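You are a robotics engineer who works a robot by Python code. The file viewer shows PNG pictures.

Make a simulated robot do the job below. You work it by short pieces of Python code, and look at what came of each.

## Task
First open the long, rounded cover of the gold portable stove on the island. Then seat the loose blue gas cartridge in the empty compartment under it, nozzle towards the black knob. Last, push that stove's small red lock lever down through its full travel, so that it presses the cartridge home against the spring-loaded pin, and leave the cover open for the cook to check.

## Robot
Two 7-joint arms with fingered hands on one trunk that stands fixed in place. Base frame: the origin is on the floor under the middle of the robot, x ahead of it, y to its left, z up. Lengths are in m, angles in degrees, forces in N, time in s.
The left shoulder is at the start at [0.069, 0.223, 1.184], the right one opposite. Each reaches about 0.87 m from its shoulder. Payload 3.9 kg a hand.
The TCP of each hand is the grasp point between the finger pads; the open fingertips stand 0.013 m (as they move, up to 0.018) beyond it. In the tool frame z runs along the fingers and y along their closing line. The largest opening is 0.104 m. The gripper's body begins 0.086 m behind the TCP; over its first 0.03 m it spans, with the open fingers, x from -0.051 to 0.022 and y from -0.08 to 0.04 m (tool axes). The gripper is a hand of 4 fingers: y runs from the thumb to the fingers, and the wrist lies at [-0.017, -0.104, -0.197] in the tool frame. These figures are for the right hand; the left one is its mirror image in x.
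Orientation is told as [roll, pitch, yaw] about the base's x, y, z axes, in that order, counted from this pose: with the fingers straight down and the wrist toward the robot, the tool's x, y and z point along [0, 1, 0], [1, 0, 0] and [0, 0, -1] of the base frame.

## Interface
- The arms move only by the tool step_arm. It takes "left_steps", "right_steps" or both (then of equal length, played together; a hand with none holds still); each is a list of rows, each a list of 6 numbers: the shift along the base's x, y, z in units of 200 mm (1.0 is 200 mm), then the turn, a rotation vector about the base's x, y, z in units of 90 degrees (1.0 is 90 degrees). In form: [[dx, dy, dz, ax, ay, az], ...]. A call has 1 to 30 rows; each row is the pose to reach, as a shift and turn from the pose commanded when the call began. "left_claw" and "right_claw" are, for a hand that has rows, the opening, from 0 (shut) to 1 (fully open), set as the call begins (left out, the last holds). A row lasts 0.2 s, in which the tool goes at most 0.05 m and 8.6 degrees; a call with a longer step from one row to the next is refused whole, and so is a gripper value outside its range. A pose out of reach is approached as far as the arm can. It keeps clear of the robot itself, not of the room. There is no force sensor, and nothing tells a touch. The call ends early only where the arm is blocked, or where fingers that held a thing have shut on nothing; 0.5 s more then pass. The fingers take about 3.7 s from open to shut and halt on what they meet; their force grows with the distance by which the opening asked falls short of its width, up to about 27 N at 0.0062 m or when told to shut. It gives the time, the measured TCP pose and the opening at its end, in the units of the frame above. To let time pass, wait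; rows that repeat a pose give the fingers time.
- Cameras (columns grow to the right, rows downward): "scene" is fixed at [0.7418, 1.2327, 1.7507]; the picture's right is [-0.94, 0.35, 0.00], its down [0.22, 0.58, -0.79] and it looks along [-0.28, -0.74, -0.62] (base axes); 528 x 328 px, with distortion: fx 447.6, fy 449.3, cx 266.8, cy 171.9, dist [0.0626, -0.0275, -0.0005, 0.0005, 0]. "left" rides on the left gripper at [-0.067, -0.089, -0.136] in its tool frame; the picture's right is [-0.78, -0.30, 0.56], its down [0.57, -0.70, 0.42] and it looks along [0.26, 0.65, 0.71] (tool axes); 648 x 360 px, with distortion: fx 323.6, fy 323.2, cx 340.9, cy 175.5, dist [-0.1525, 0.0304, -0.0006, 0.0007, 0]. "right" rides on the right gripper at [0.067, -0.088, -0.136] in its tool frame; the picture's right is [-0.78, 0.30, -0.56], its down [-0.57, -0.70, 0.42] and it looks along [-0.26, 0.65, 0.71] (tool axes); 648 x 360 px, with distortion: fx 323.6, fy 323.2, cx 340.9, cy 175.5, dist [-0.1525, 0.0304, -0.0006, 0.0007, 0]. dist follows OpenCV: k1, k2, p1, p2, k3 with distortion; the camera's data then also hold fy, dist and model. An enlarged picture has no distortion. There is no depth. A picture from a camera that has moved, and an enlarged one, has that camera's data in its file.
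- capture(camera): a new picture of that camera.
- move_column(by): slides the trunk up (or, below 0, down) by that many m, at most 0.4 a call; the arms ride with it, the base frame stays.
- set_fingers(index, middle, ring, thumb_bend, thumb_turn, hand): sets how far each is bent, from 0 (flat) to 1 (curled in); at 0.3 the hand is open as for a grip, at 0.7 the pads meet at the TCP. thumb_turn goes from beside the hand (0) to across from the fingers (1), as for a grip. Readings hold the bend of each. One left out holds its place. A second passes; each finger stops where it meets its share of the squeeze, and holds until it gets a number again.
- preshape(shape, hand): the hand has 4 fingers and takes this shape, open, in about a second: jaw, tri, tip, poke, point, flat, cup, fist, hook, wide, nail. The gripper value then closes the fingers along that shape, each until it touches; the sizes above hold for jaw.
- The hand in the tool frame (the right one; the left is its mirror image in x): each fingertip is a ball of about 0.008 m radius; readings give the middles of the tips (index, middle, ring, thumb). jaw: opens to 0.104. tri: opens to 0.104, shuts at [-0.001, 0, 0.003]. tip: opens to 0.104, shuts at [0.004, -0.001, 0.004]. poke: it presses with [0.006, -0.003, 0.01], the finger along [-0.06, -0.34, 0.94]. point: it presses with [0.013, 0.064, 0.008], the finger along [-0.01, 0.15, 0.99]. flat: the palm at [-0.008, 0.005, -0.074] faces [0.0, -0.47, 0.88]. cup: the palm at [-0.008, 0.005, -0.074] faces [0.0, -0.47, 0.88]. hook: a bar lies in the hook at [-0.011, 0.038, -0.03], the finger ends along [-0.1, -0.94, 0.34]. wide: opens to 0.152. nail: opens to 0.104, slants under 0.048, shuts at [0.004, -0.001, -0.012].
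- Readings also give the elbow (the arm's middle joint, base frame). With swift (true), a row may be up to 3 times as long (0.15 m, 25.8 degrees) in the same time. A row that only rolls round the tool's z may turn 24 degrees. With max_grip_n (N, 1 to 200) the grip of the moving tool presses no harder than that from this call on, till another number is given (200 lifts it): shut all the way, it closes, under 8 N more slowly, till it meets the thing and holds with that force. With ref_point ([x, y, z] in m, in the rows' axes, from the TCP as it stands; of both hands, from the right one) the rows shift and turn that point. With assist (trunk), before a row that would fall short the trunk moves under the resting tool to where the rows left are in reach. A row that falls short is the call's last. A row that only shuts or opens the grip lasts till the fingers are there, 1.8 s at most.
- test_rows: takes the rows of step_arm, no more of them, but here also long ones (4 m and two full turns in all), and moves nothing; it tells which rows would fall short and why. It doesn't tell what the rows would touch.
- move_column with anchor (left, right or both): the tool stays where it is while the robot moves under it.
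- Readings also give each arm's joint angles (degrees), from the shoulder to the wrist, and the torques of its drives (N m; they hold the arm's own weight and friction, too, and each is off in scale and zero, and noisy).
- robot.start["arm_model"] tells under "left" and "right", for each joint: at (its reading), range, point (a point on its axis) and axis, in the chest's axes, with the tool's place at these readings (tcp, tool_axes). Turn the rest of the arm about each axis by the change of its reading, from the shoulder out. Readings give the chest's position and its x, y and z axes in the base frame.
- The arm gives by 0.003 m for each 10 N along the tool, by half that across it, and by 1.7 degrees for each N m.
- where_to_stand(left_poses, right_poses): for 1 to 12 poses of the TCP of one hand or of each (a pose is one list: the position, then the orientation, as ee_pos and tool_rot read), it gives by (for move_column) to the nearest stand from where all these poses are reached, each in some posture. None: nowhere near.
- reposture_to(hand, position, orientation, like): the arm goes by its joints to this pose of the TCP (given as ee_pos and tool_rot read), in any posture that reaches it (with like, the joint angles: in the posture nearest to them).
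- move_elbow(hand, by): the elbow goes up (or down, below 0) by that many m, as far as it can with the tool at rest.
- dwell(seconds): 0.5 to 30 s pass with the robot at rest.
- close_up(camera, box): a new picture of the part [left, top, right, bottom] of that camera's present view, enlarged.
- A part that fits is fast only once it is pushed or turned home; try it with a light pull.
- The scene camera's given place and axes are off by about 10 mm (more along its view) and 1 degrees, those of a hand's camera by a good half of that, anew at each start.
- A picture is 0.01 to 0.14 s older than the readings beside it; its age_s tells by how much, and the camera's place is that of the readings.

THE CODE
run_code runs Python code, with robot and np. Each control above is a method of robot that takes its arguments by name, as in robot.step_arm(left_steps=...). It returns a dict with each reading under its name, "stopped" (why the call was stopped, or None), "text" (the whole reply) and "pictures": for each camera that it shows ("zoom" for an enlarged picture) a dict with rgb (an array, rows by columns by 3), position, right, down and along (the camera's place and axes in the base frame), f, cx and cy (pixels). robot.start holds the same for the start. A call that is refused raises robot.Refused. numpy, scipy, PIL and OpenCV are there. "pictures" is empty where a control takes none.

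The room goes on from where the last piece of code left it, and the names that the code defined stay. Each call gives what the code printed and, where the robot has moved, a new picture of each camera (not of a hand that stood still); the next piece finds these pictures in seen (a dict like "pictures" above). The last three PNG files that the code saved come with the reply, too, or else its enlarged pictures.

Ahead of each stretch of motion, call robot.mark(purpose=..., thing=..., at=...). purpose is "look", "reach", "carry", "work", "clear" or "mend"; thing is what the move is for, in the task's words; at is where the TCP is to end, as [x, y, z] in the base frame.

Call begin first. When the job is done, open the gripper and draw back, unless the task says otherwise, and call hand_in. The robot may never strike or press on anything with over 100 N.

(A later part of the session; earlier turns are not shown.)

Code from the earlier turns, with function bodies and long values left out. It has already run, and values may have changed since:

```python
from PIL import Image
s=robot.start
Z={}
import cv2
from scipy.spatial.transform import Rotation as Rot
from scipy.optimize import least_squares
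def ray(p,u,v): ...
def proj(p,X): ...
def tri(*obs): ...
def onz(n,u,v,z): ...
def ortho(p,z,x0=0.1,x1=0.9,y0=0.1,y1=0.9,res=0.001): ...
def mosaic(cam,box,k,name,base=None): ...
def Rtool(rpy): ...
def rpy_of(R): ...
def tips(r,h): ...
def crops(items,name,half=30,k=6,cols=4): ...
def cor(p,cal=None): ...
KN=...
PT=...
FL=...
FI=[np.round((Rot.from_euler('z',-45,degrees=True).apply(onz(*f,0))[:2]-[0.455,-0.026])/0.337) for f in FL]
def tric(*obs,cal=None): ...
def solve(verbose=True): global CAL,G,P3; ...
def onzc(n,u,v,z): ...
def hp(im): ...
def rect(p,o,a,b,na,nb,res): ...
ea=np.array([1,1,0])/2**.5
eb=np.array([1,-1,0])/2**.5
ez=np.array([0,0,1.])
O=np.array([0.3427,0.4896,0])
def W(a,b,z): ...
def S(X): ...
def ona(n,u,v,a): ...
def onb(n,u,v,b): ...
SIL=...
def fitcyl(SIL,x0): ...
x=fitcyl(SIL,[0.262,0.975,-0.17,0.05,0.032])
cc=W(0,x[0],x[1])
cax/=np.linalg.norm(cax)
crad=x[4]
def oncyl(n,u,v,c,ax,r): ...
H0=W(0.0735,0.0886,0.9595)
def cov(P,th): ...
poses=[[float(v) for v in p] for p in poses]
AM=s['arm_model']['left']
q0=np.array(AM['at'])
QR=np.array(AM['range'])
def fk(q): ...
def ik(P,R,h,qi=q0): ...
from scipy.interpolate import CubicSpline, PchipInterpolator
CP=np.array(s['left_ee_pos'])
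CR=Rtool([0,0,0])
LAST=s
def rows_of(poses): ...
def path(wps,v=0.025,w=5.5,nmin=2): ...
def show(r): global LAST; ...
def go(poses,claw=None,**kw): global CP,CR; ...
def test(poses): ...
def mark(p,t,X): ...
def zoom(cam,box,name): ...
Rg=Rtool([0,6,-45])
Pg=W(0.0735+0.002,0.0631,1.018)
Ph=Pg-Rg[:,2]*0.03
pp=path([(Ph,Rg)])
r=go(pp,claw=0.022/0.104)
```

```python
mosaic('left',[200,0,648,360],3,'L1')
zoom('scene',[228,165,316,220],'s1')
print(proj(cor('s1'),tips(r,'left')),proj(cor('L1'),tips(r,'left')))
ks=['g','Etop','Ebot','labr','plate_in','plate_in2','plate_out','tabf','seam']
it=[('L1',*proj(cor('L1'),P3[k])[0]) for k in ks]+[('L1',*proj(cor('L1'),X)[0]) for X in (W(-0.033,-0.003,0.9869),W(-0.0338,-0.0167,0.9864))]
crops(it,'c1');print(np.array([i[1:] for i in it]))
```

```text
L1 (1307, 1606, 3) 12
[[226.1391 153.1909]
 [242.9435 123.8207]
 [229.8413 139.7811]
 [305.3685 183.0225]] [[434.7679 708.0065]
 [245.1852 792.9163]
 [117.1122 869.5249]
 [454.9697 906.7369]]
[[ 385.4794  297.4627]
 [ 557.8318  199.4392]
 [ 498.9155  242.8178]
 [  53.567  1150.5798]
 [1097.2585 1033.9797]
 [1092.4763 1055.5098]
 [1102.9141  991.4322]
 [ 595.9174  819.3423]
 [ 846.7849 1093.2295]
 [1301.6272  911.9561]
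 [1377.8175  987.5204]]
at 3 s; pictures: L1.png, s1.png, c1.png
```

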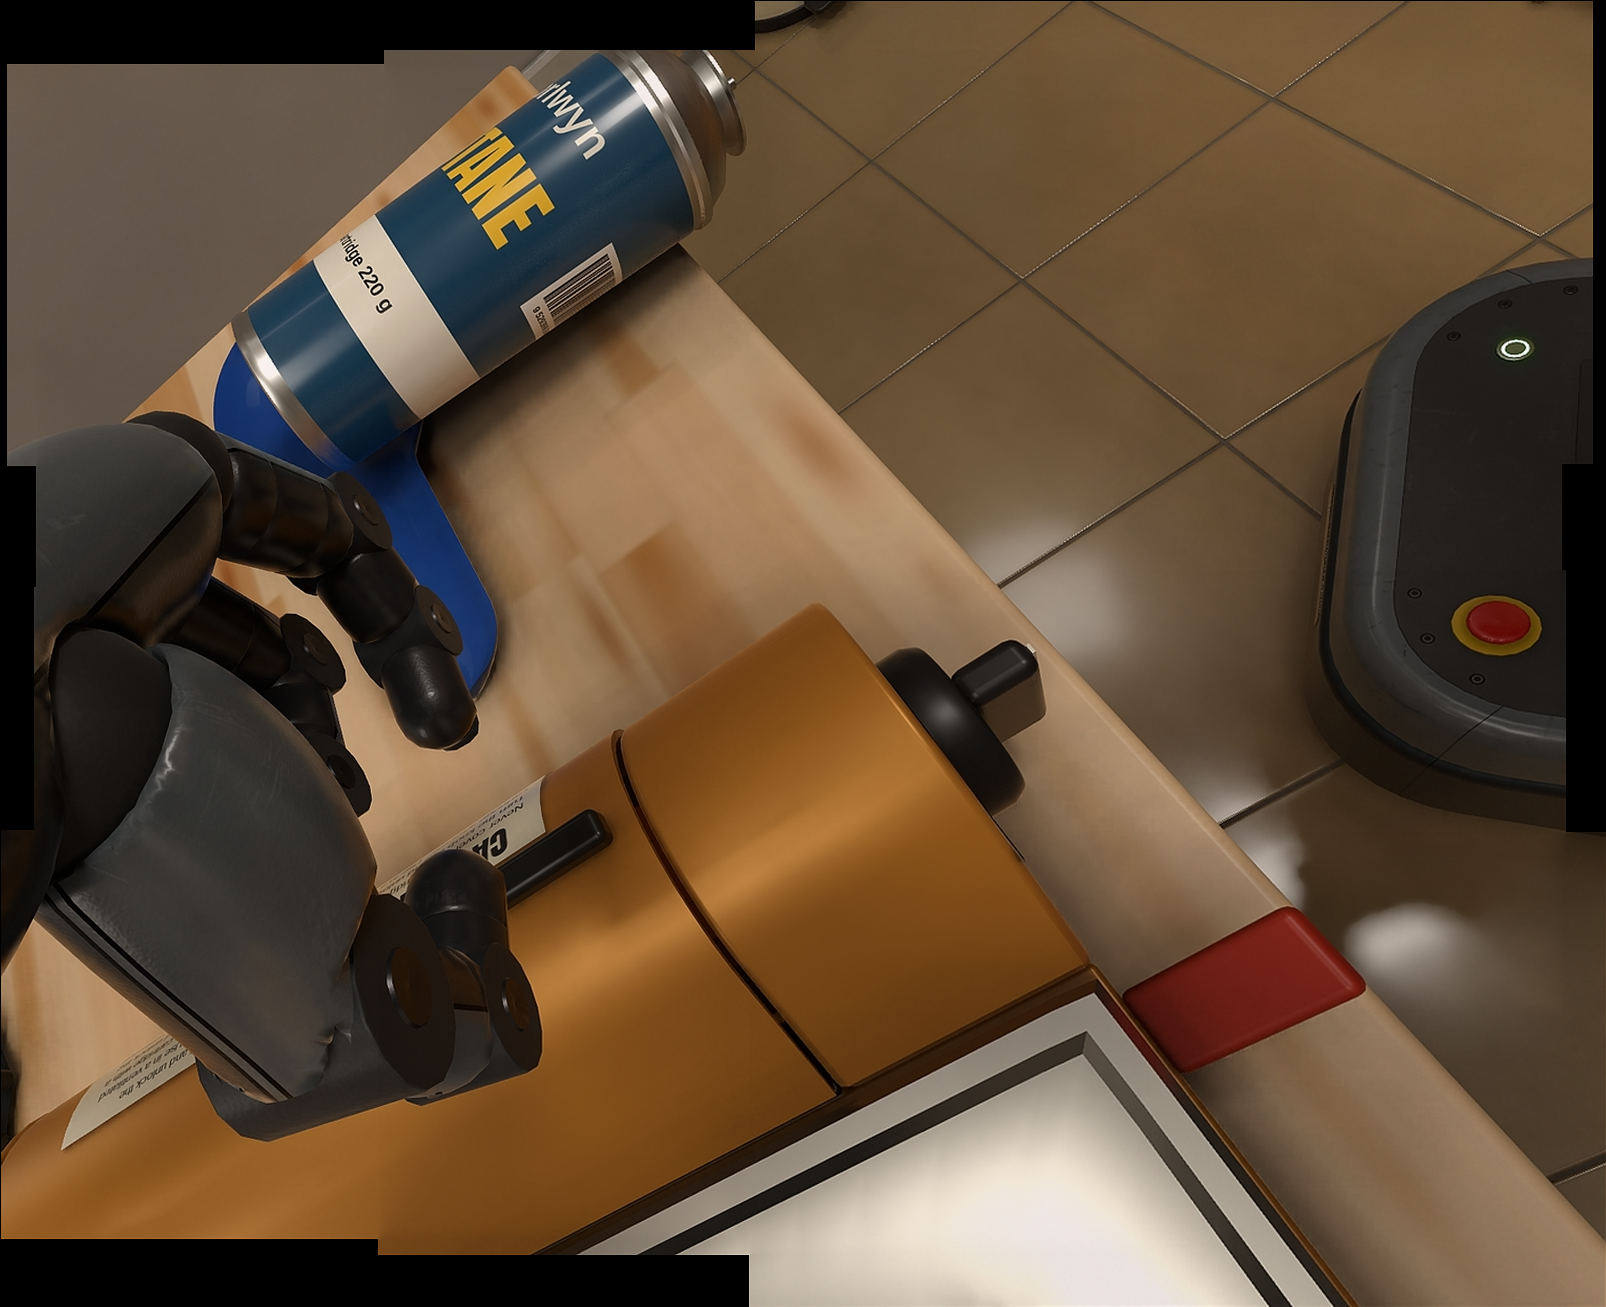

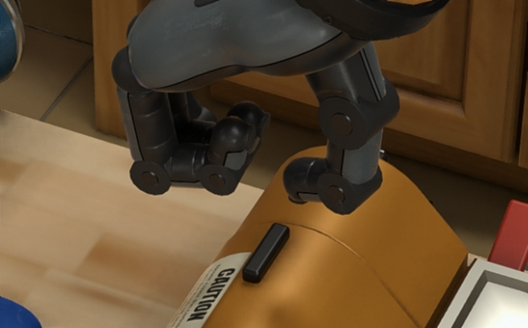

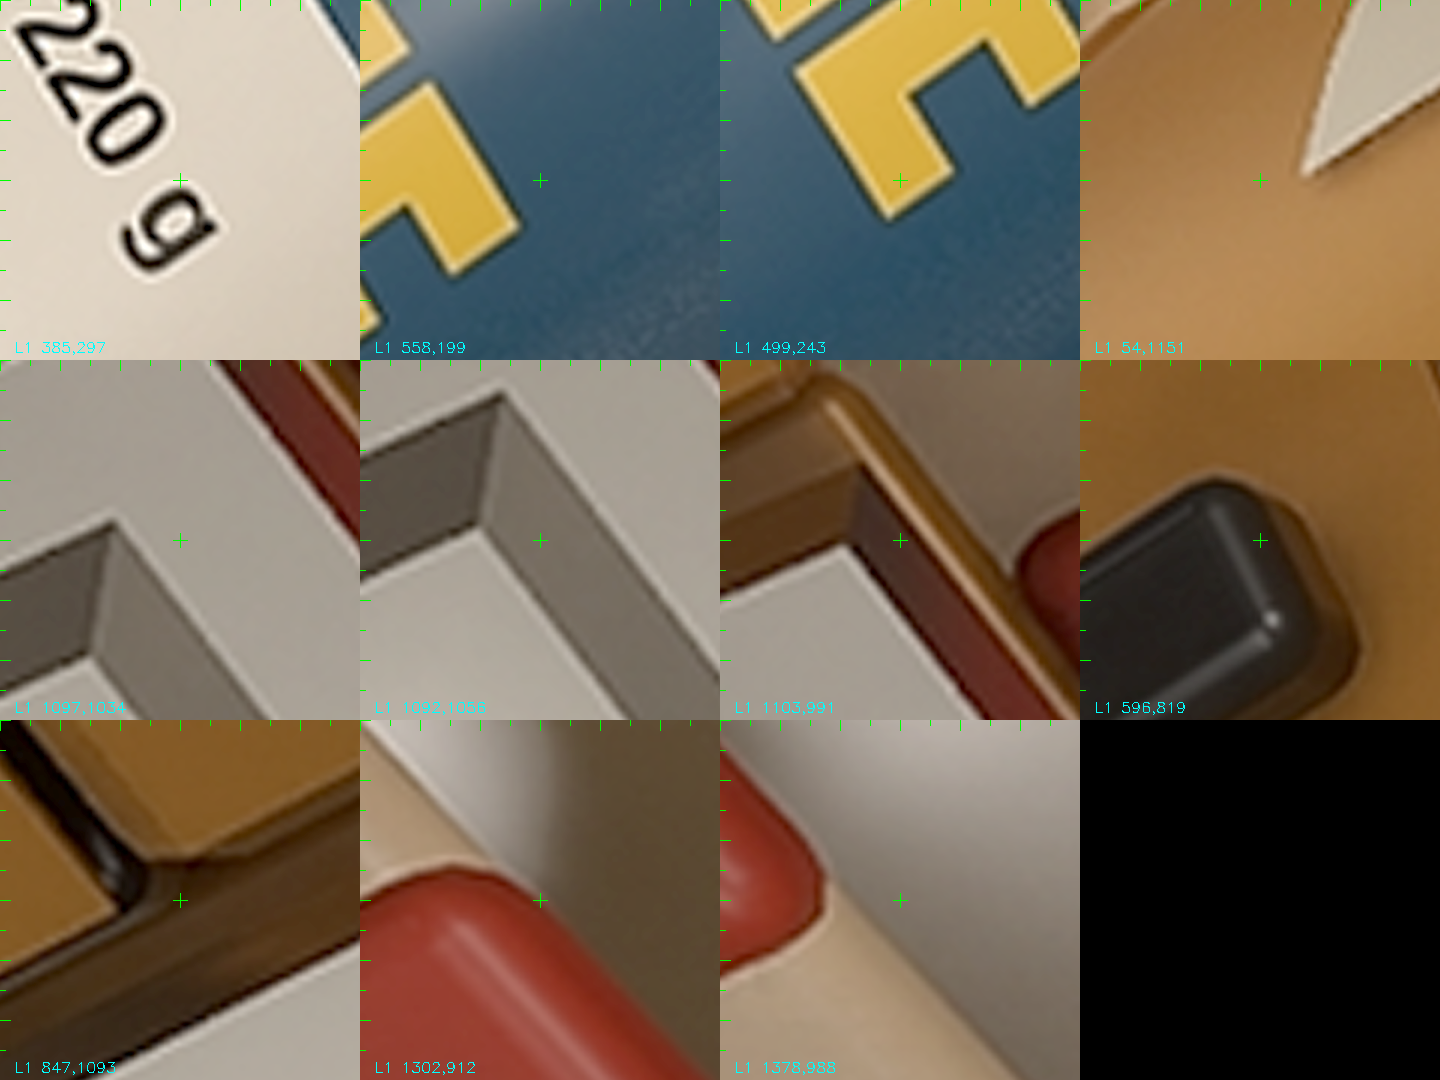

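```python
for k,uv in {'g':(385,304.3),'Etop':(554.5,207.3),'Ebot':(497,249.5),'labr':(60.5,1150.3),'plate_in':(1086.2,1030.6),'plate_in2':(1082.3,1052.9),'plate_out':(1093.7,992),'tabf':(592.5,823.5)}.items():PT[k].append(('L1',*uv))
t1=tips(r,'left')
KN+=[('L1',435,709,t1[0],3),('L1',457,899,t1[3],4),('s1',304,177,t1[3],3)]
for uv in [(871,160),(1023,278),(1225,439),(1272,98),(1540,238)]:
    FL.append(('L1',*uv));FI.append(np.round((Rot.from_euler('z',-G[3]).apply(onzc('L1',*uv,0))[:2]-G[:2])/G[2]))
solve()
for k in P3:print(k,S(P3[k]))
zoom('left',[280,170,388,230],'l1a');zoom('left',[285,230,393,290],'l1b')
for n in('l1a','l1b','s1'):
    Image.fromarray((255*(Z[n]['rgb']/255.)**0.55).astype(np.uint8)).resize((Z[n]['rgb'].shape[1]*2,Z[n]['rgb'].shape[0]*2),Image.LANCZOS).save(n+'.png')
```

```text
{'scene': array([ 0.0141, -0.0001,  0.0124, -0.0053, -0.0058, -0.0074]), 'left': array([-0.001 , -0.0033, -0.0125, -0.0046,  0.0086, -0.0003]), 'right': array([-0.0075,  0.0028,  0.0054, -0.006 , -0.0047, -0.0097])} [ 0.4351 -0.0234  0.3343  0.791   0.92  ] cost 35.88860868195451 177
sd [0.003  0.0021 0.0031 0.0018 0.0027 0.0028 0.0006 0.0007 0.0009 0.0019 0.0019 0.0021 0.0011 0.0008 0.0012 0.0023 0.0023 0.0021 0.0023 0.002  0.0007
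 0.0027 1.    ]
g [0.5571 0.343  1.0093] [0.0001, 0.0003, 0.0002, 0.0004]
Etop [0.5121 0.3029 0.9975] [0.0002, 0.0002, 0.0002, 0.0005]
Ebot [0.5273 0.3187 0.9999] [0.0, 0.0003, 0.0001, 0.0003]
labr [0.5566 0.6038 1.0135] [0.0001, 0.0004, 0.0005]
plate_in [0.3425 0.497  0.9761] [0.0003, 0.0002, 0.0004]
plate_in2 [0.3427 0.501  0.974 ] [0.0002, 0.0001, 0.0003]
plate_out [0.3425 0.4895 0.9766] [0.0002, 0.0003, 0.0001]
tabf [0.4304 0.4867 1.0197] [0.0001, 0.0002, 0.0002]
tabr [0.4506 0.5069 1.0199] [0.0001, 0.0001]
noz [0.4805 0.2338 0.969 ] [0.001, 0.001]
seam [0.3817 0.5229 0.9772] [0.0001, 0.0001]
g [0.048  0.2552 1.0093]
Etop [-0.0122  0.2518  0.9975]
Ebot [0.0097 0.2514 0.9999]
labr [0.232  0.0705 1.0135]
plate_in [ 0.0051 -0.0053  0.9761]
plate_in2 [ 0.008 -0.008  0.974]
plate_out [-0.0002 -0.      0.9766]
tabf [0.0599 0.0641 1.0197]
tabr [0.0885 0.0641 1.0199]
noz [-0.0834  0.2784  0.969 ]
seam [0.0511 0.0041 0.9772]
at 3 s; pictures: l1a.png, l1b.png, s1.png
```

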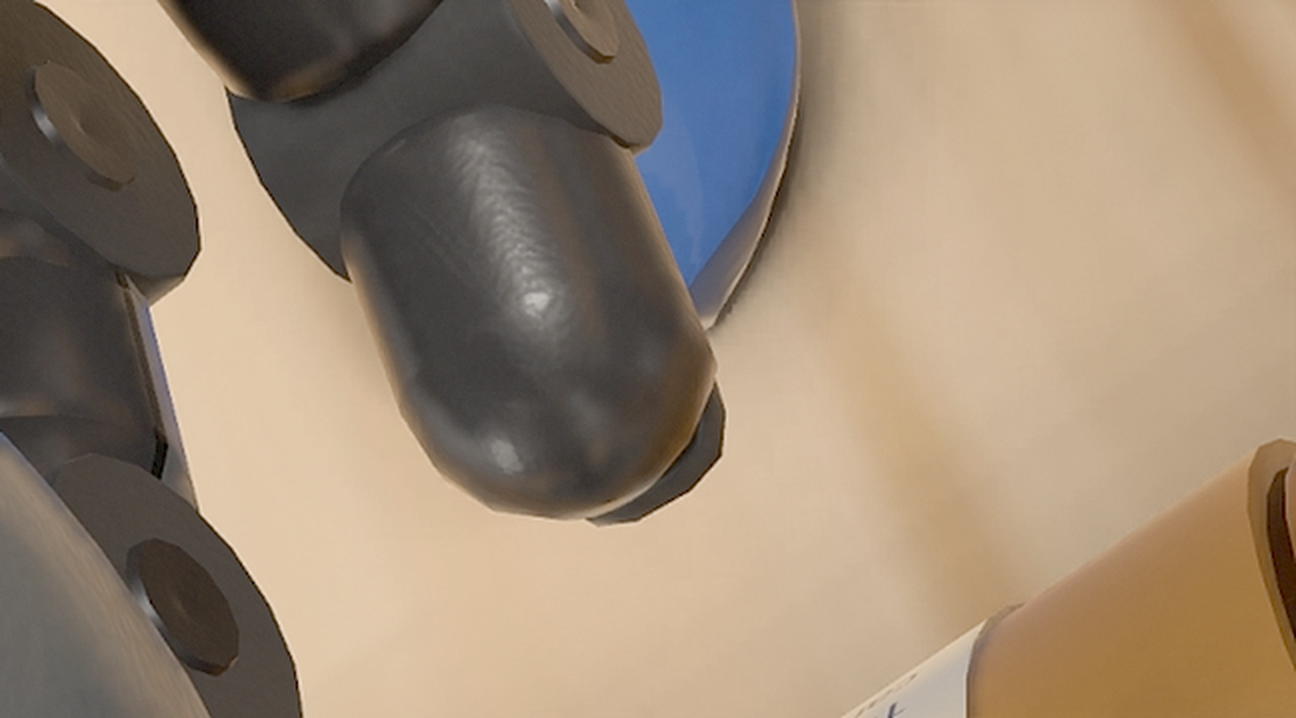

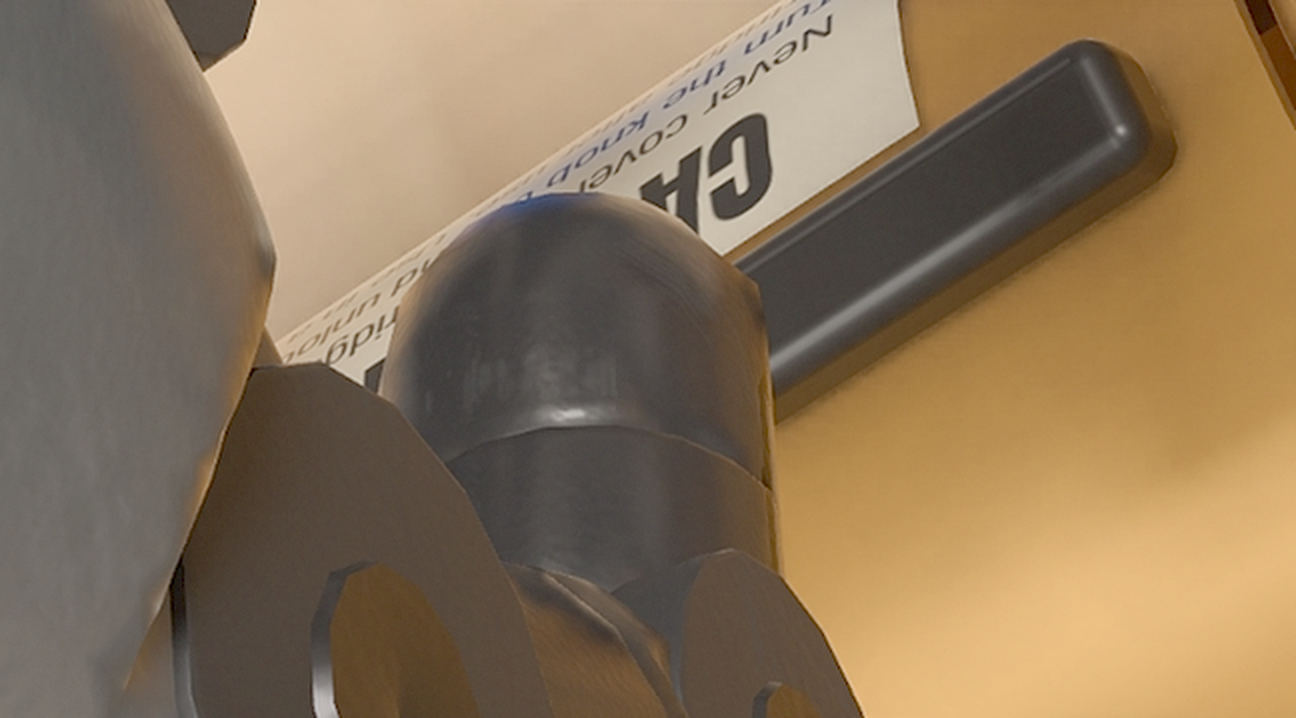

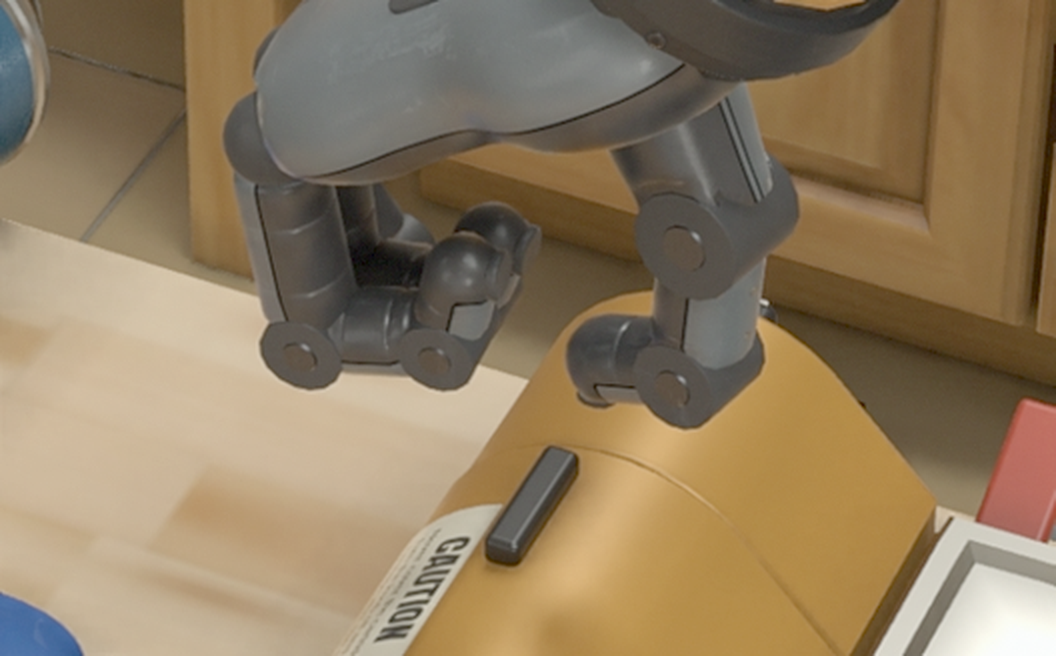

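```python
X=tric(('l_tab',299,222),('l1b',459,64));print(S(X[0]),X[1])
Rg=Rtool([0,10,-45])
Pg=W(0.0742,0.0645,1.0222)-Rg@np.array([-0.0046,-0.0015,-0.013])
print(S(Pg))
mark('reach','cover of the stove',Pg)
pp=path([(Pg,Rg)],v=0.01)
r=go(pp)
def zg(cam,box,name,g=0.6):
    p=zoom(cam,box,name);Image.fromarray((255*(p['rgb']/255.)**g).astype(np.uint8)).resize((p['rgb'].shape[1]*2,p['rgb'].shape[0]*2),Image.LANCZOS).save(name+'.png')
zg('left',[260,185,422,275],'l2');zg('scene',[228,180,316,235],'s2')
```

```text
[0.0729 0.0713 1.0122] [0.0003, 0.0003]
[0.0788 0.0637 1.0091]
t 4.8 stopped None | S [0.0781 0.0624 1.0106] cmd [0.0788 0.0637 1.0091] rot [0.0, 10.0, -45.0] [  0.  10. -45.] w 0.0222
 bend [0.72, 0.93, 0.95, 0.5, 1.0] q [-7.8, 73.6, 27.2, 105.0, 95.4, -90.8, -36.1] tq [9.88, 12.12, 8.76, 0.6, -0.65, 0.52, 0.04] chest [-0.0005, 0.0007, 1.1832]
 tips tool [[-0.0093, 0.0175, -0.0122], [0.0107, -0.0028, -0.046], [0.0302, -0.0073, -0.0541], [-0.0005, -0.0208, -0.0135]]
 tips S [[0.0688, 0.0817, 1.0196], [0.0888, 0.0676, 1.0564], [0.1083, 0.0646, 1.0651], [0.0776, 0.0442, 1.0275]]
at 5 s; pictures: scene, left, l2.png, s2.png
```

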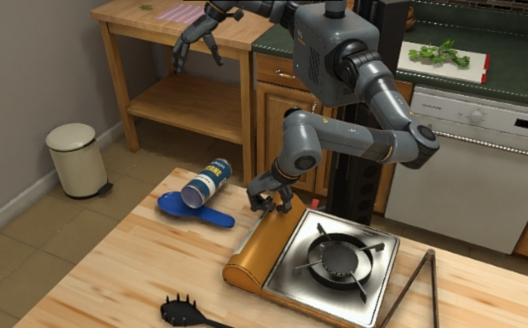

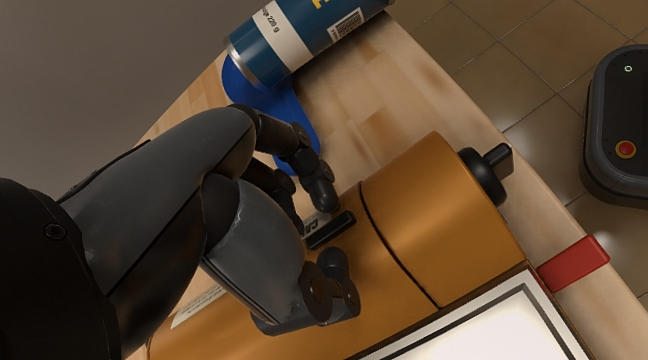

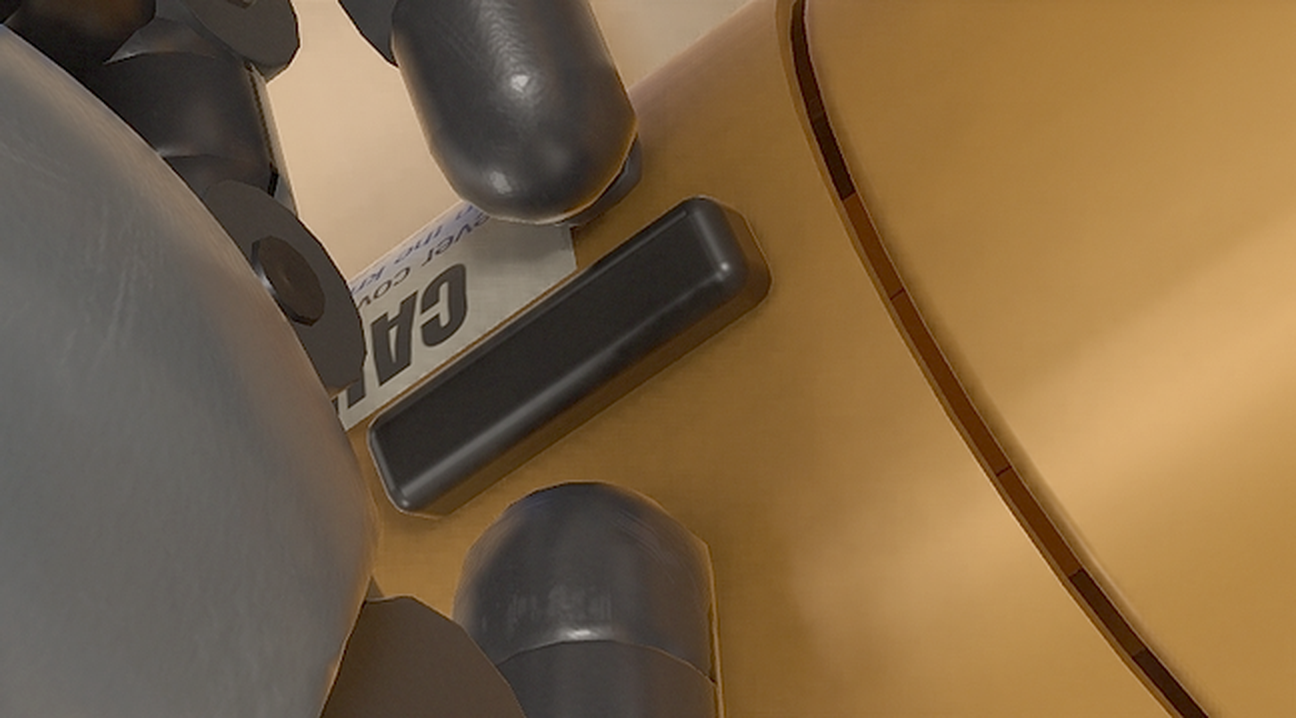

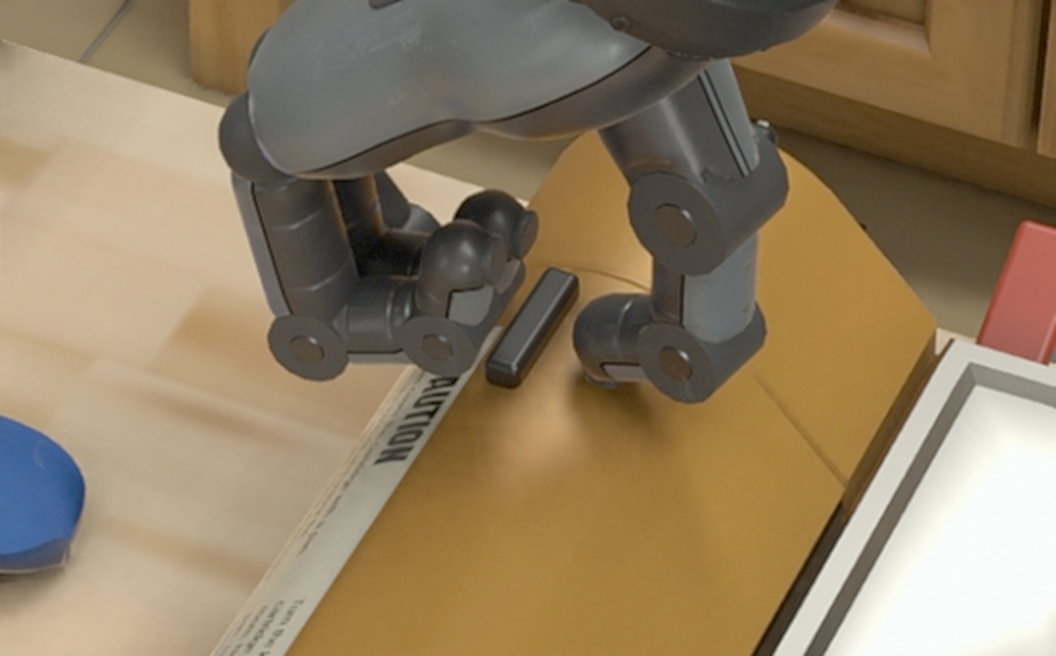

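```python
r=go([(CP,CR)],claw=0,max_grip_n=8)
zg('left',[260,185,422,275],'l3');zg('scene',[228,180,316,235],'s3')
```

```text
t 6.9 stopped None | S [0.0779 0.0615 1.0112] cmd [0.0788 0.0637 1.0091] rot [0.0, 9.9, -44.8] [  0.  10. -45.] w 0.008
 bend [0.74, 0.96, 0.98, 0.51, 1.0] q [-7.8, 73.7, 27.3, 105.0, 95.4, -90.9, -35.9] tq [7.96, 11.35, 8.11, 1.01, -0.63, 0.41, 0.05] chest [-0.0008, 0.0004, 1.1832]
 tips tool [[-0.0079, 0.0107, -0.0125], [0.0113, -0.0023, -0.0503], [0.0293, -0.0071, -0.0592], [-0.0007, -0.01, -0.0141]]
 tips S [[0.0701, 0.0742, 1.0217], [0.0892, 0.0679, 1.0611], [0.1072, 0.0646, 1.0707], [0.0772, 0.0541, 1.0268]]
at 7 s; pictures: scene, left, l3.png, s3.png
```

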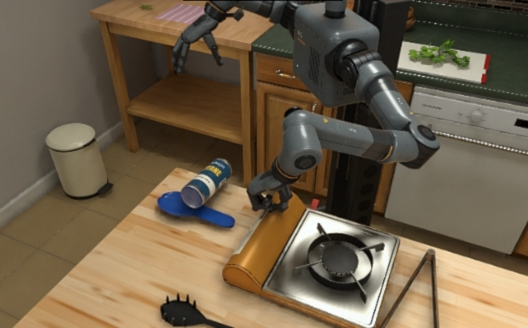

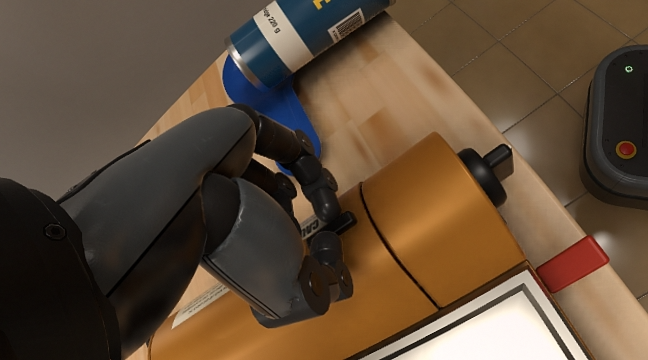

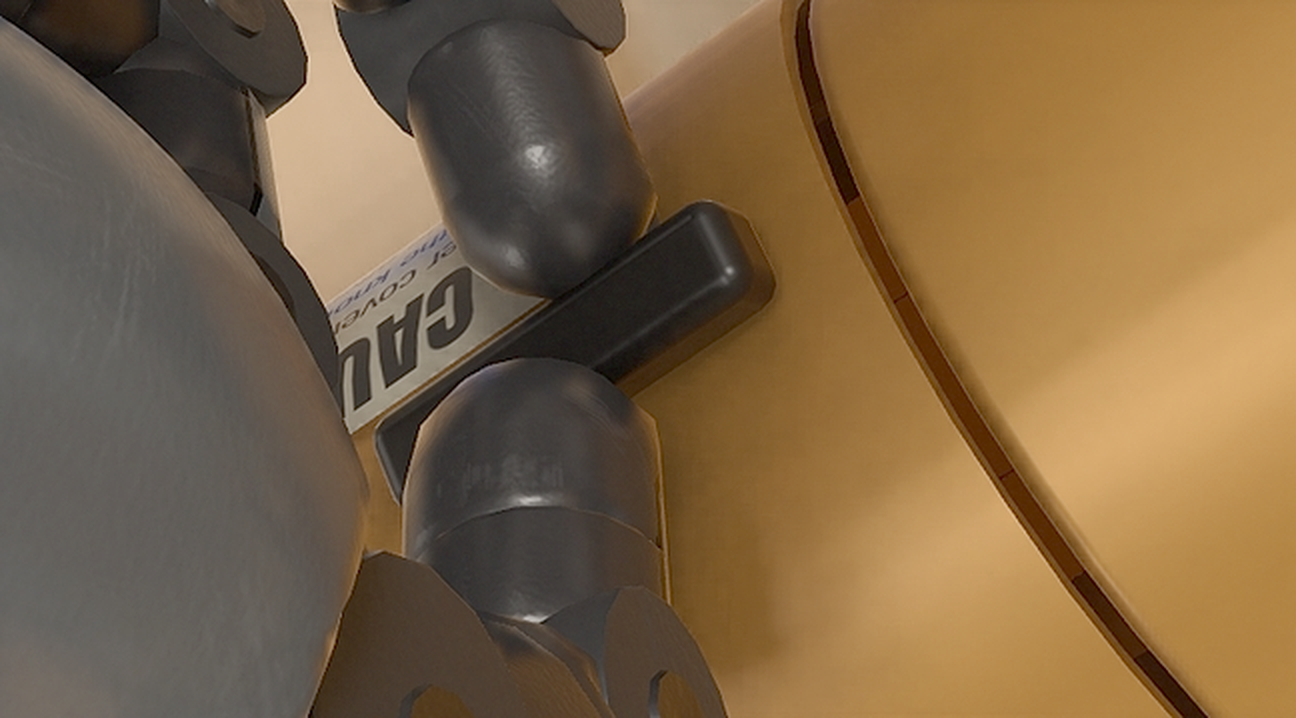

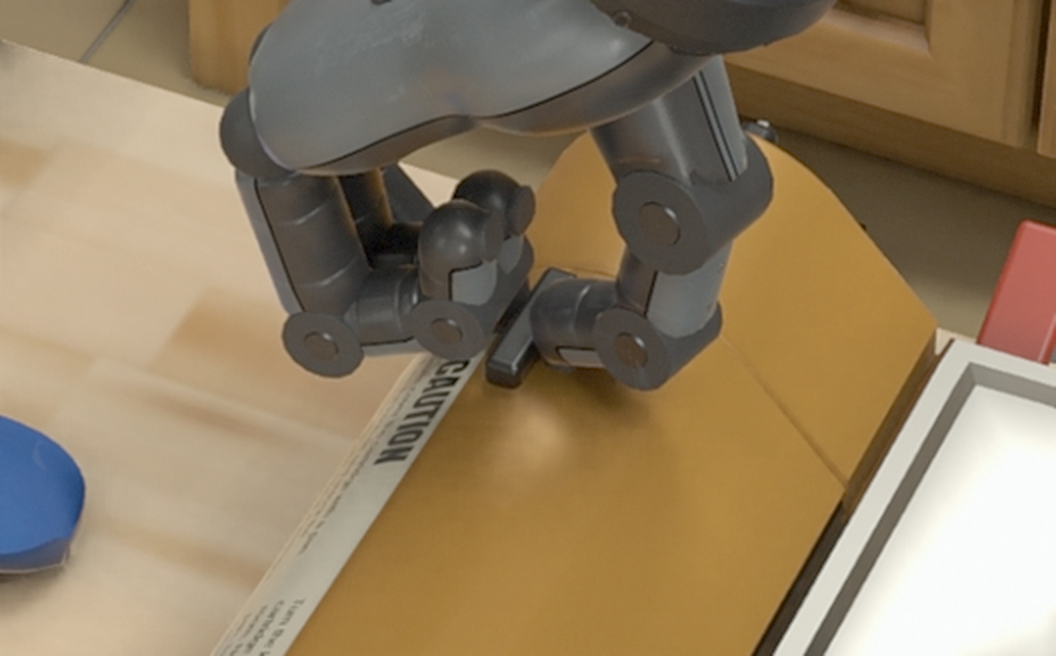

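```python
def line_a(*obs):
    A=[];B=[]
    for n,u,v in obs:
        o,d=ray(cor(n),u,v);m=np.cross(d,ea);m/=np.linalg.norm(m);A.append([m@eb,m[2]]);B.append(m@(o-O))
    return np.linalg.lstsq(np.array(A),np.array(B),rcond=None)[0]
hb=line_a(('S0',373.3,829.2),('L0',867,777));print(hb)
H0=W(0.07,*hb)
def Ra(th): return Rot.from_rotvec(ea*np.radians(th)).as_matrix()
Pc=0.4*CP+0.6*np.array(r['left_ee_pos']);Rc=CR.copy()
def arc(ths): return [(cov(Pc,t),Ra(t)@Rc) for t in ths]
test(arc(range(5,85,5)))
mark('work','cover of the stove',cov(Pc,35))
r=go(arc([2,5,9,14,19,24,29,33,35]))
zg('scene',[200,170,332,252],'s4')
```

```text
[0.0895 0.9565]
every row is in reach
left fingertips at the last pose, as now bent (base frame): [[0.499, 0.433, 0.981], [0.54, 0.419, 0.995], [0.559, 0.427, 0.999], [0.506, 0.437, 1.002]]
t 9.2 stopped None | S [0.0785 0.0987 1.0175] cmd [0.0783 0.0982 1.0161] rot [0.4, 45.0, -44.9] [  0.  45. -45.] w 0.0072
 bend [0.74, 1.0, 1.0, 0.52, 1.0] q [34.4, 80.8, -23.6, 100.2, 83.5, -107.3, -21.7] tq [14.19, 9.27, 7.88, -0.87, -0.94, 0.3, -0.04] chest [-0.0001, -0.0009, 1.1868]
 tips tool [[-0.0078, 0.0104, -0.0119], [0.0112, -0.0014, -0.0565], [0.0292, -0.0051, -0.0643], [-0.0007, -0.01, -0.0141]]
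 tips S [[0.0706, 0.1145, 1.0185], [0.0894, 0.1377, 1.0585], [0.1073, 0.1407, 1.0667], [0.0777, 0.1016, 1.0345]]
at 9 s; pictures: scene, left, s4.png
```

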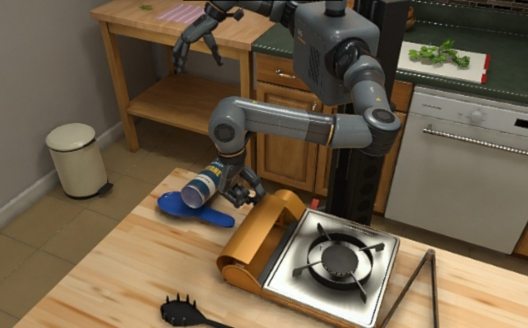

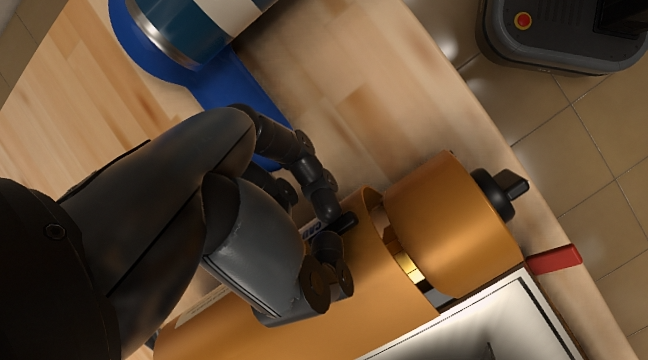

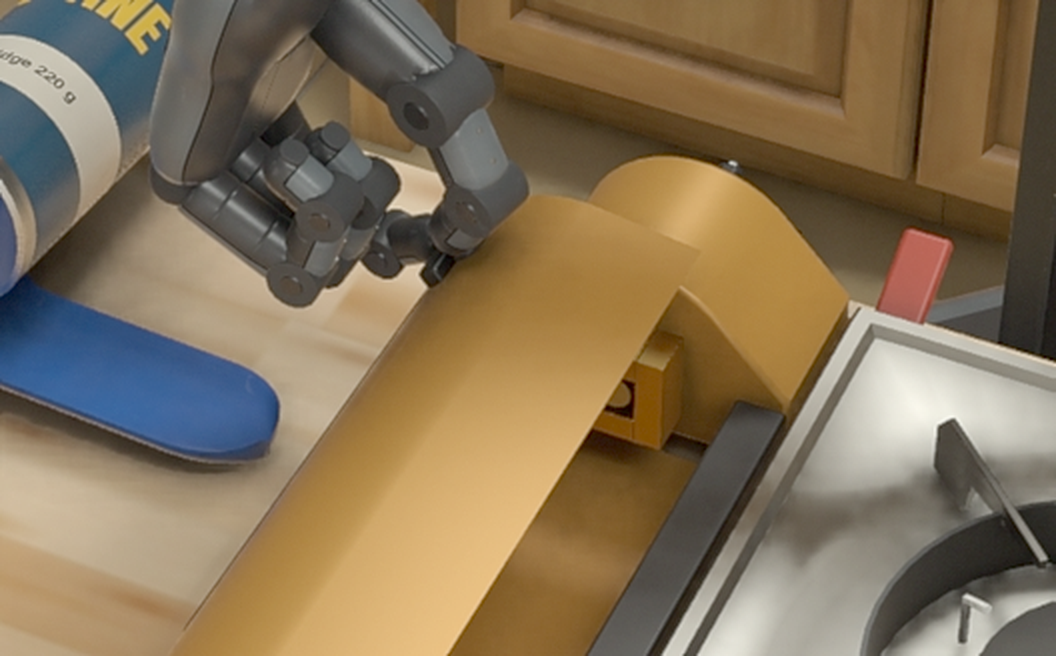

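```python
x=fitcyl(SIL+[('L1',300,270),('L1',500,121),('L1',400,432),('L1',650,261)],[0.262,0.975,-0.17,0.05,0.032])
cc=W(0,x[0],x[1]);cax=ea+x[2]*eb+x[3]*ez;cax/=np.linalg.norm(cax);crad=x[4]
print(cc,cax,np.degrees(np.arctan2(cax[1],cax[0])),np.degrees(np.arcsin(cax[2])))
print('noz',(P3['noz']-cc)@cax,'base',oncyl('L0',679,330,cc,cax,crad),oncyl('L1',270,391,cc,cax,crad),'shoulder',oncyl('L0',1100,345,cc,cax,crad),'collar',oncyl('L0',1162,347,cc,cax,0.017))
zg('scene',[150,120,326,229],'s4b')
Rm=Rtool(r['left_tool_rot']);Pm=np.array(r['left_ee_pos'])
for uv,a in [((150,130),.10),((185,0),.10),((155,190),.115),((295,287),.118),((322,222),.118),((384,260),.08),((465,212),.087),((418,117),.087)]:
    X=W(*ona('s4',uv[0]/2,uv[1]/2,a));print(uv,S(X),Rm.T@(X-Pm))
```

```text
[ 0.2776  0.9786 -0.0145  0.1232  0.0329] [ 0.0003 -0.0002 -0.0002  0.0002 -0.0002 -0.0003 -0.0002 -0.0002 -0.0006 -0.0002 -0.0005 -0.0005  0.0004  0.0015  0.0003  0.0014 -0.0005 -0.0001
 -0.0005 -0.    ]
[0.539  0.2933 0.9786] [0.6915 0.7119 0.1223] 45.83273687892303 7.0252258978766875
noz -0.08398329357295553 base 0.09990237336391798 0.09925099517606904 shoulder -0.057402974103658556 collar -0.07709946519221755
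(150, 130) [0.1    0.1924 1.0568] [ 0.022   0.0385 -0.094 ]
(185, 0) [0.1    0.177  1.1109] [ 0.0222 -0.0107 -0.1213]
(155, 190) [0.115  0.1828 1.0486] [ 0.0369  0.0375 -0.0813]
(295, 287) [0.118  0.1355 1.0308] [ 0.0397  0.0166 -0.0352]
(322, 222) [0.118  0.1254 1.0599] [ 0.0398 -0.011  -0.0487]
(384, 260) [0.08   0.1259 1.0139] [ 0.0016  0.0218 -0.0167]
(465, 212) [0.087  0.095  1.0503] [ 0.0087 -0.0258 -0.0205]
(418, 117) [0.087  0.1096 1.0812] [ 0.0089 -0.0373 -0.0527]
at 9 s; pictures: s4b.png
```

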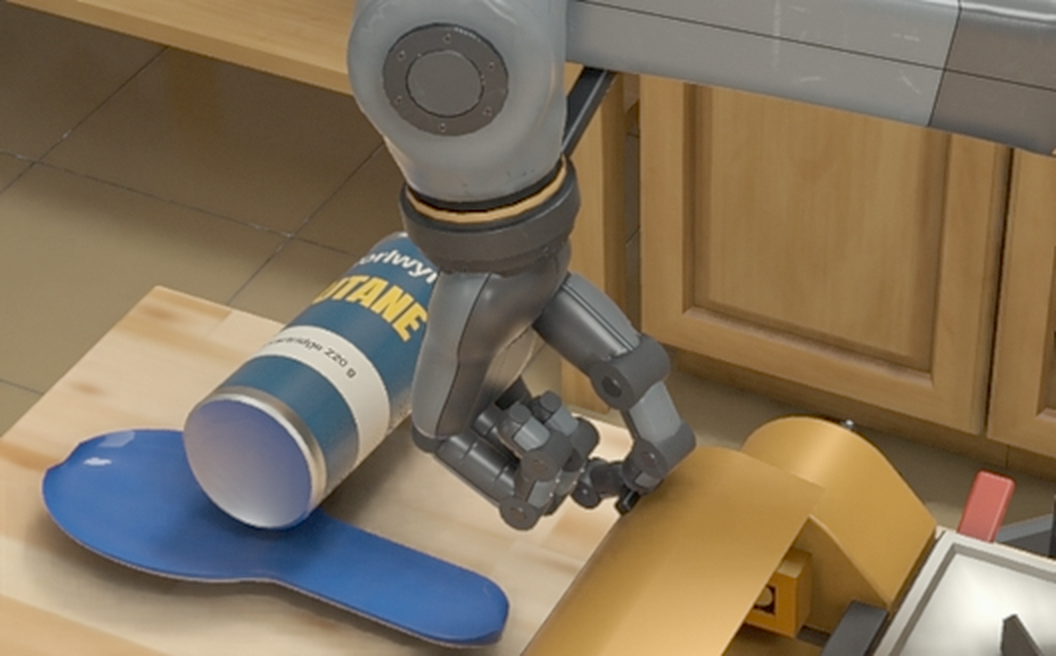

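```python
Ptab=W(0.0742,0.0637,1.018)
def arc2(t,lag):
    T=cov(Ptab,t);return (T+Ra(t-lag)@(Pc-Ptab),Ra(t-lag)@Rc)
pp=[arc2(t,l) for t,l in [(38,0),(43,1),(48,2),(53,3),(57,3.5),(60,4)]]
mark('work','cover of the stove',pp[-1][0])
r=go(pp)
zg('scene',[160,150,336,259],'s5')
```

```text
t 10.7 stopped None | S [0.079  0.1264 1.0071] cmd [0.0783 0.1228 1.0064] rot [0.5, 66.3, -44.4] [  0.  66. -45.] w 0.0072
 bend [0.74, 1.0, 1.0, 0.52, 1.0] q [60.7, 73.4, -58.9, 90.0, 80.6, -115.4, -17.5] tq [17.69, 7.69, 7.51, -1.56, -1.38, -0.15, -0.24] chest [0.0015, -0.0018, 1.1841]
 tips tool [[-0.0078, 0.0104, -0.0119], [0.0112, -0.0014, -0.0565], [0.0292, -0.0051, -0.0643], [-0.0007, -0.01, -0.0141]]
 tips S [[0.0712, 0.1415, 1.0023], [0.0902, 0.1775, 1.0311], [0.1082, 0.1831, 1.0377], [0.0783, 0.1353, 1.0219]]
at 11 s; pictures: scene, left, s5.png
```

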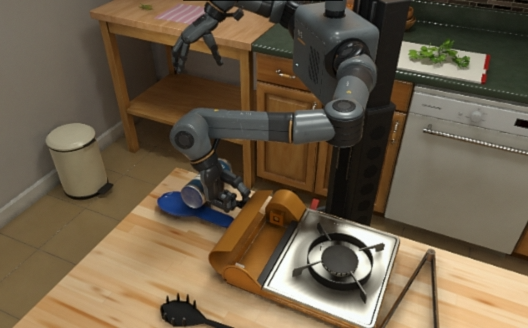

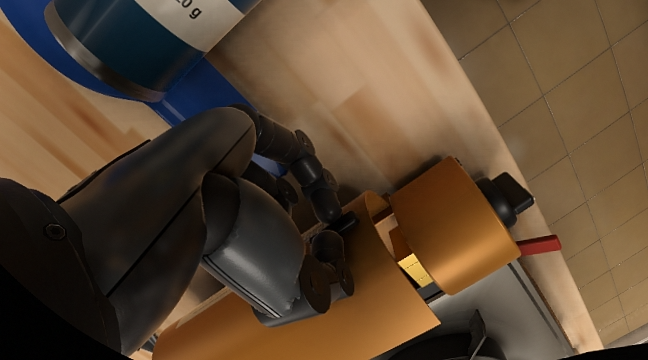

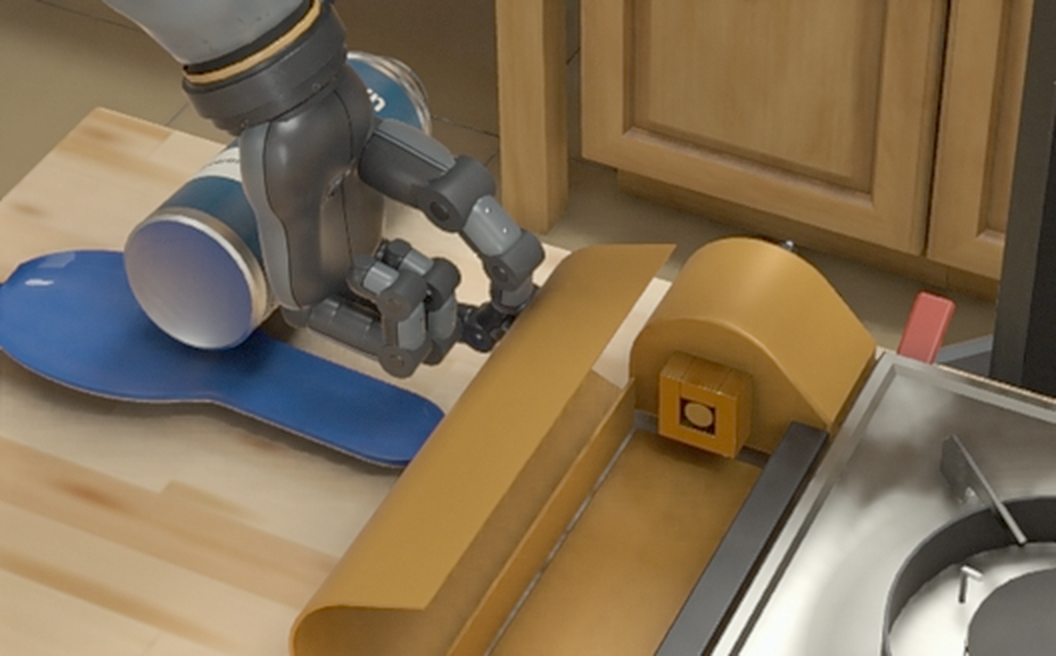

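```python
def covang(n,u,v,a):
    X=ona(n,u,v,a);d=X[1:]-hb;return X,np.linalg.norm(d),np.degrees(np.arctan2(d[0],d[1]))
print(covang('s5',677/2,245/2,0.052),covang('s5',425/2,609/2,0.260),covang('s4',701/2,252/2,0.052),covang('s_tab',322,243,0.052))
def shift(n1,n2,X,half=0.02):
    a,b=[hp(rect(cor(n),X-half*ea-half*eb,ea,eb,int(2*half/0.0004),int(2*half/0.0004),0.0004)) for n in(n1,n2)]
    sh,q=cv2.phaseCorrelate(a,b,cv2.createHanningWindow(a.shape,cv2.CV_32F));return np.array(sh)*0.4,q
print('stove shift mm',shift('S0','s5',W(0.02,-0.02,0.9766)))
mark('clear','cover of the stove',CP)
r=go([(CP,CR)]*2,claw=0.026/0.104)
zg('scene',[160,150,336,259],'s6')
```

```text
(array([0.052 , 0.0729, 1.0489]), np.float64(0.09394473040230164), np.float64(-10.144897766519147)) (array([0.26  , 0.0736, 1.0471]), np.float64(0.09199765115996181), np.float64(-9.936367364045891)) (array([0.052 , 0.0343, 1.0291]), np.float64(0.09122669824937389), np.float64(-37.22229100803306)) (array([0.052 , 0.0036, 0.9781]), np.float64(0.08852279065565645), np.float64(-75.85115157146828))
stove shift mm (array([ 0.056, -0.095]), 0.49372734375)
t 12.6 stopped None | S [0.0795 0.124  1.0055] cmd [0.0783 0.1228 1.0064] rot [-0.2, 66.0, -45.2] [  0.  66. -45.] w 0.0287
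 bend [0.71, 0.93, 0.95, 0.5, 1.0] q [60.5, 73.4, -58.8, 90.0, 80.5, -115.2, -17.9] tq [18.48, 7.89, 8.64, -0.77, -1.07, -0.2, 0.05] chest [0.0006, -0.0011, 1.184]
 tips tool [[-0.008, 0.0201, -0.0124], [0.0109, -0.0037, -0.0461], [0.0301, -0.0068, -0.0533], [-0.0017, -0.0214, -0.0137]]
 tips S [[0.0715, 0.1435, 0.9922], [0.0904, 0.1646, 1.0276], [0.1096, 0.17, 1.0333], [0.0778, 0.1278, 1.0306]]
at 13 s; pictures: scene, left, s6.png
```

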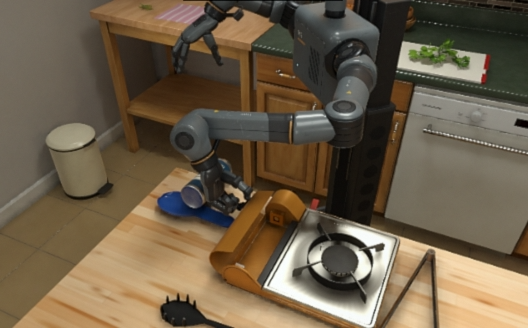

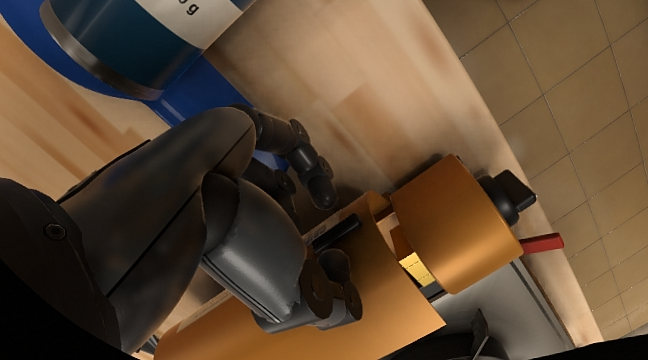

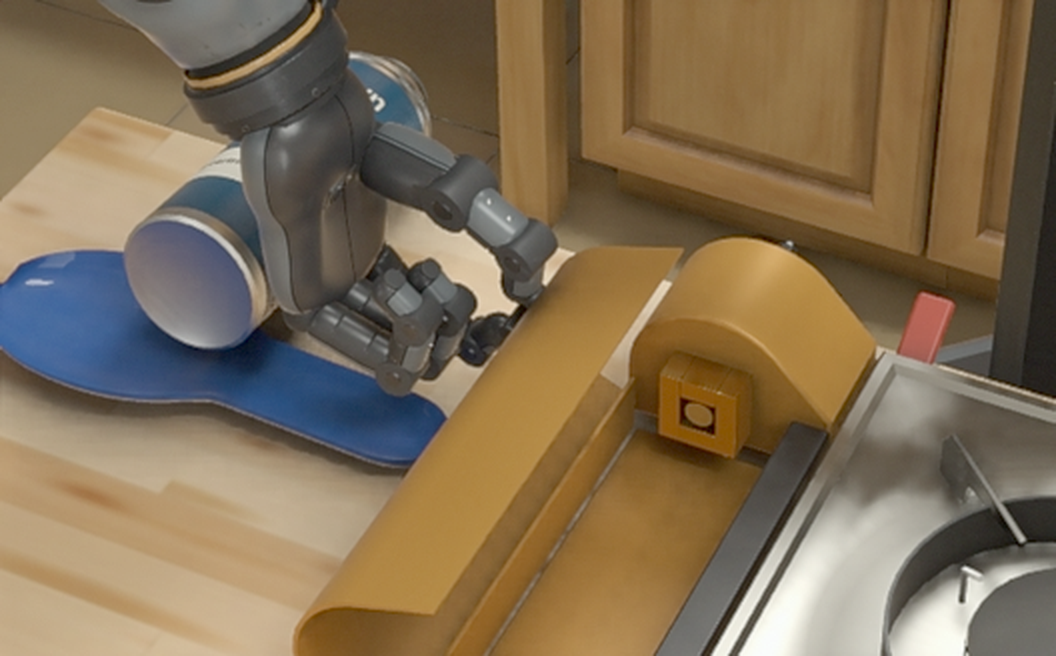

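```python
def PS(a,b,z,pitch=0,roll=0,yaw=-45): return (W(a,b,z),Rtool([roll,pitch,yaw]))
pp=path([PS(0.078,0.135,1.014,59),PS(0.085,0.136,1.048,38),PS(0.10,0.108,1.068,14),PS(0.11,0.090,1.058,6),PS(0.11,0.090,1.041,5)],v=0.018,w=5)
test(pp);print(len(pp))
mark('reach','cover of the stove',pp[-1][0])
r=go(pp,claw=0.06/0.104)
zg('scene',[190,170,366,279],'s7')
```

```text
every row is in reach
left fingertips at the last pose, as now bent (base frame): [[0.493, 0.482, 1.051], [0.493, 0.511, 1.087], [0.505, 0.526, 1.095], [0.47, 0.517, 1.056]]
15
t 16.0 stopped None | S [0.1102 0.0923 1.0413] cmd [0.11  0.09  1.041] rot [0.2, 4.9, -44.9] [  0.   5. -45.] w 0.0598
 bend [0.51, 0.93, 0.95, 0.4, 1.0] q [46.4, 112.1, -50.1, 95.3, 134.7, -63.9, -51.3] tq [9.6, 10.93, 7.51, -3.97, -0.58, 0.12, -0.03] chest [-0.0004, -0.0002, 1.1803]
 tips tool [[-0.0103, 0.0374, -0.004], [0.0109, -0.0037, -0.0461], [0.0301, -0.0068, -0.0533], [-0.0002, -0.0385, -0.0047]]
 tips S [[0.0999, 0.13, 1.0421], [0.1209, 0.0926, 1.0876], [0.1401, 0.0901, 1.0951], [0.1099, 0.0544, 1.0493]]
at 16 s; pictures: scene, left, s7.png
```

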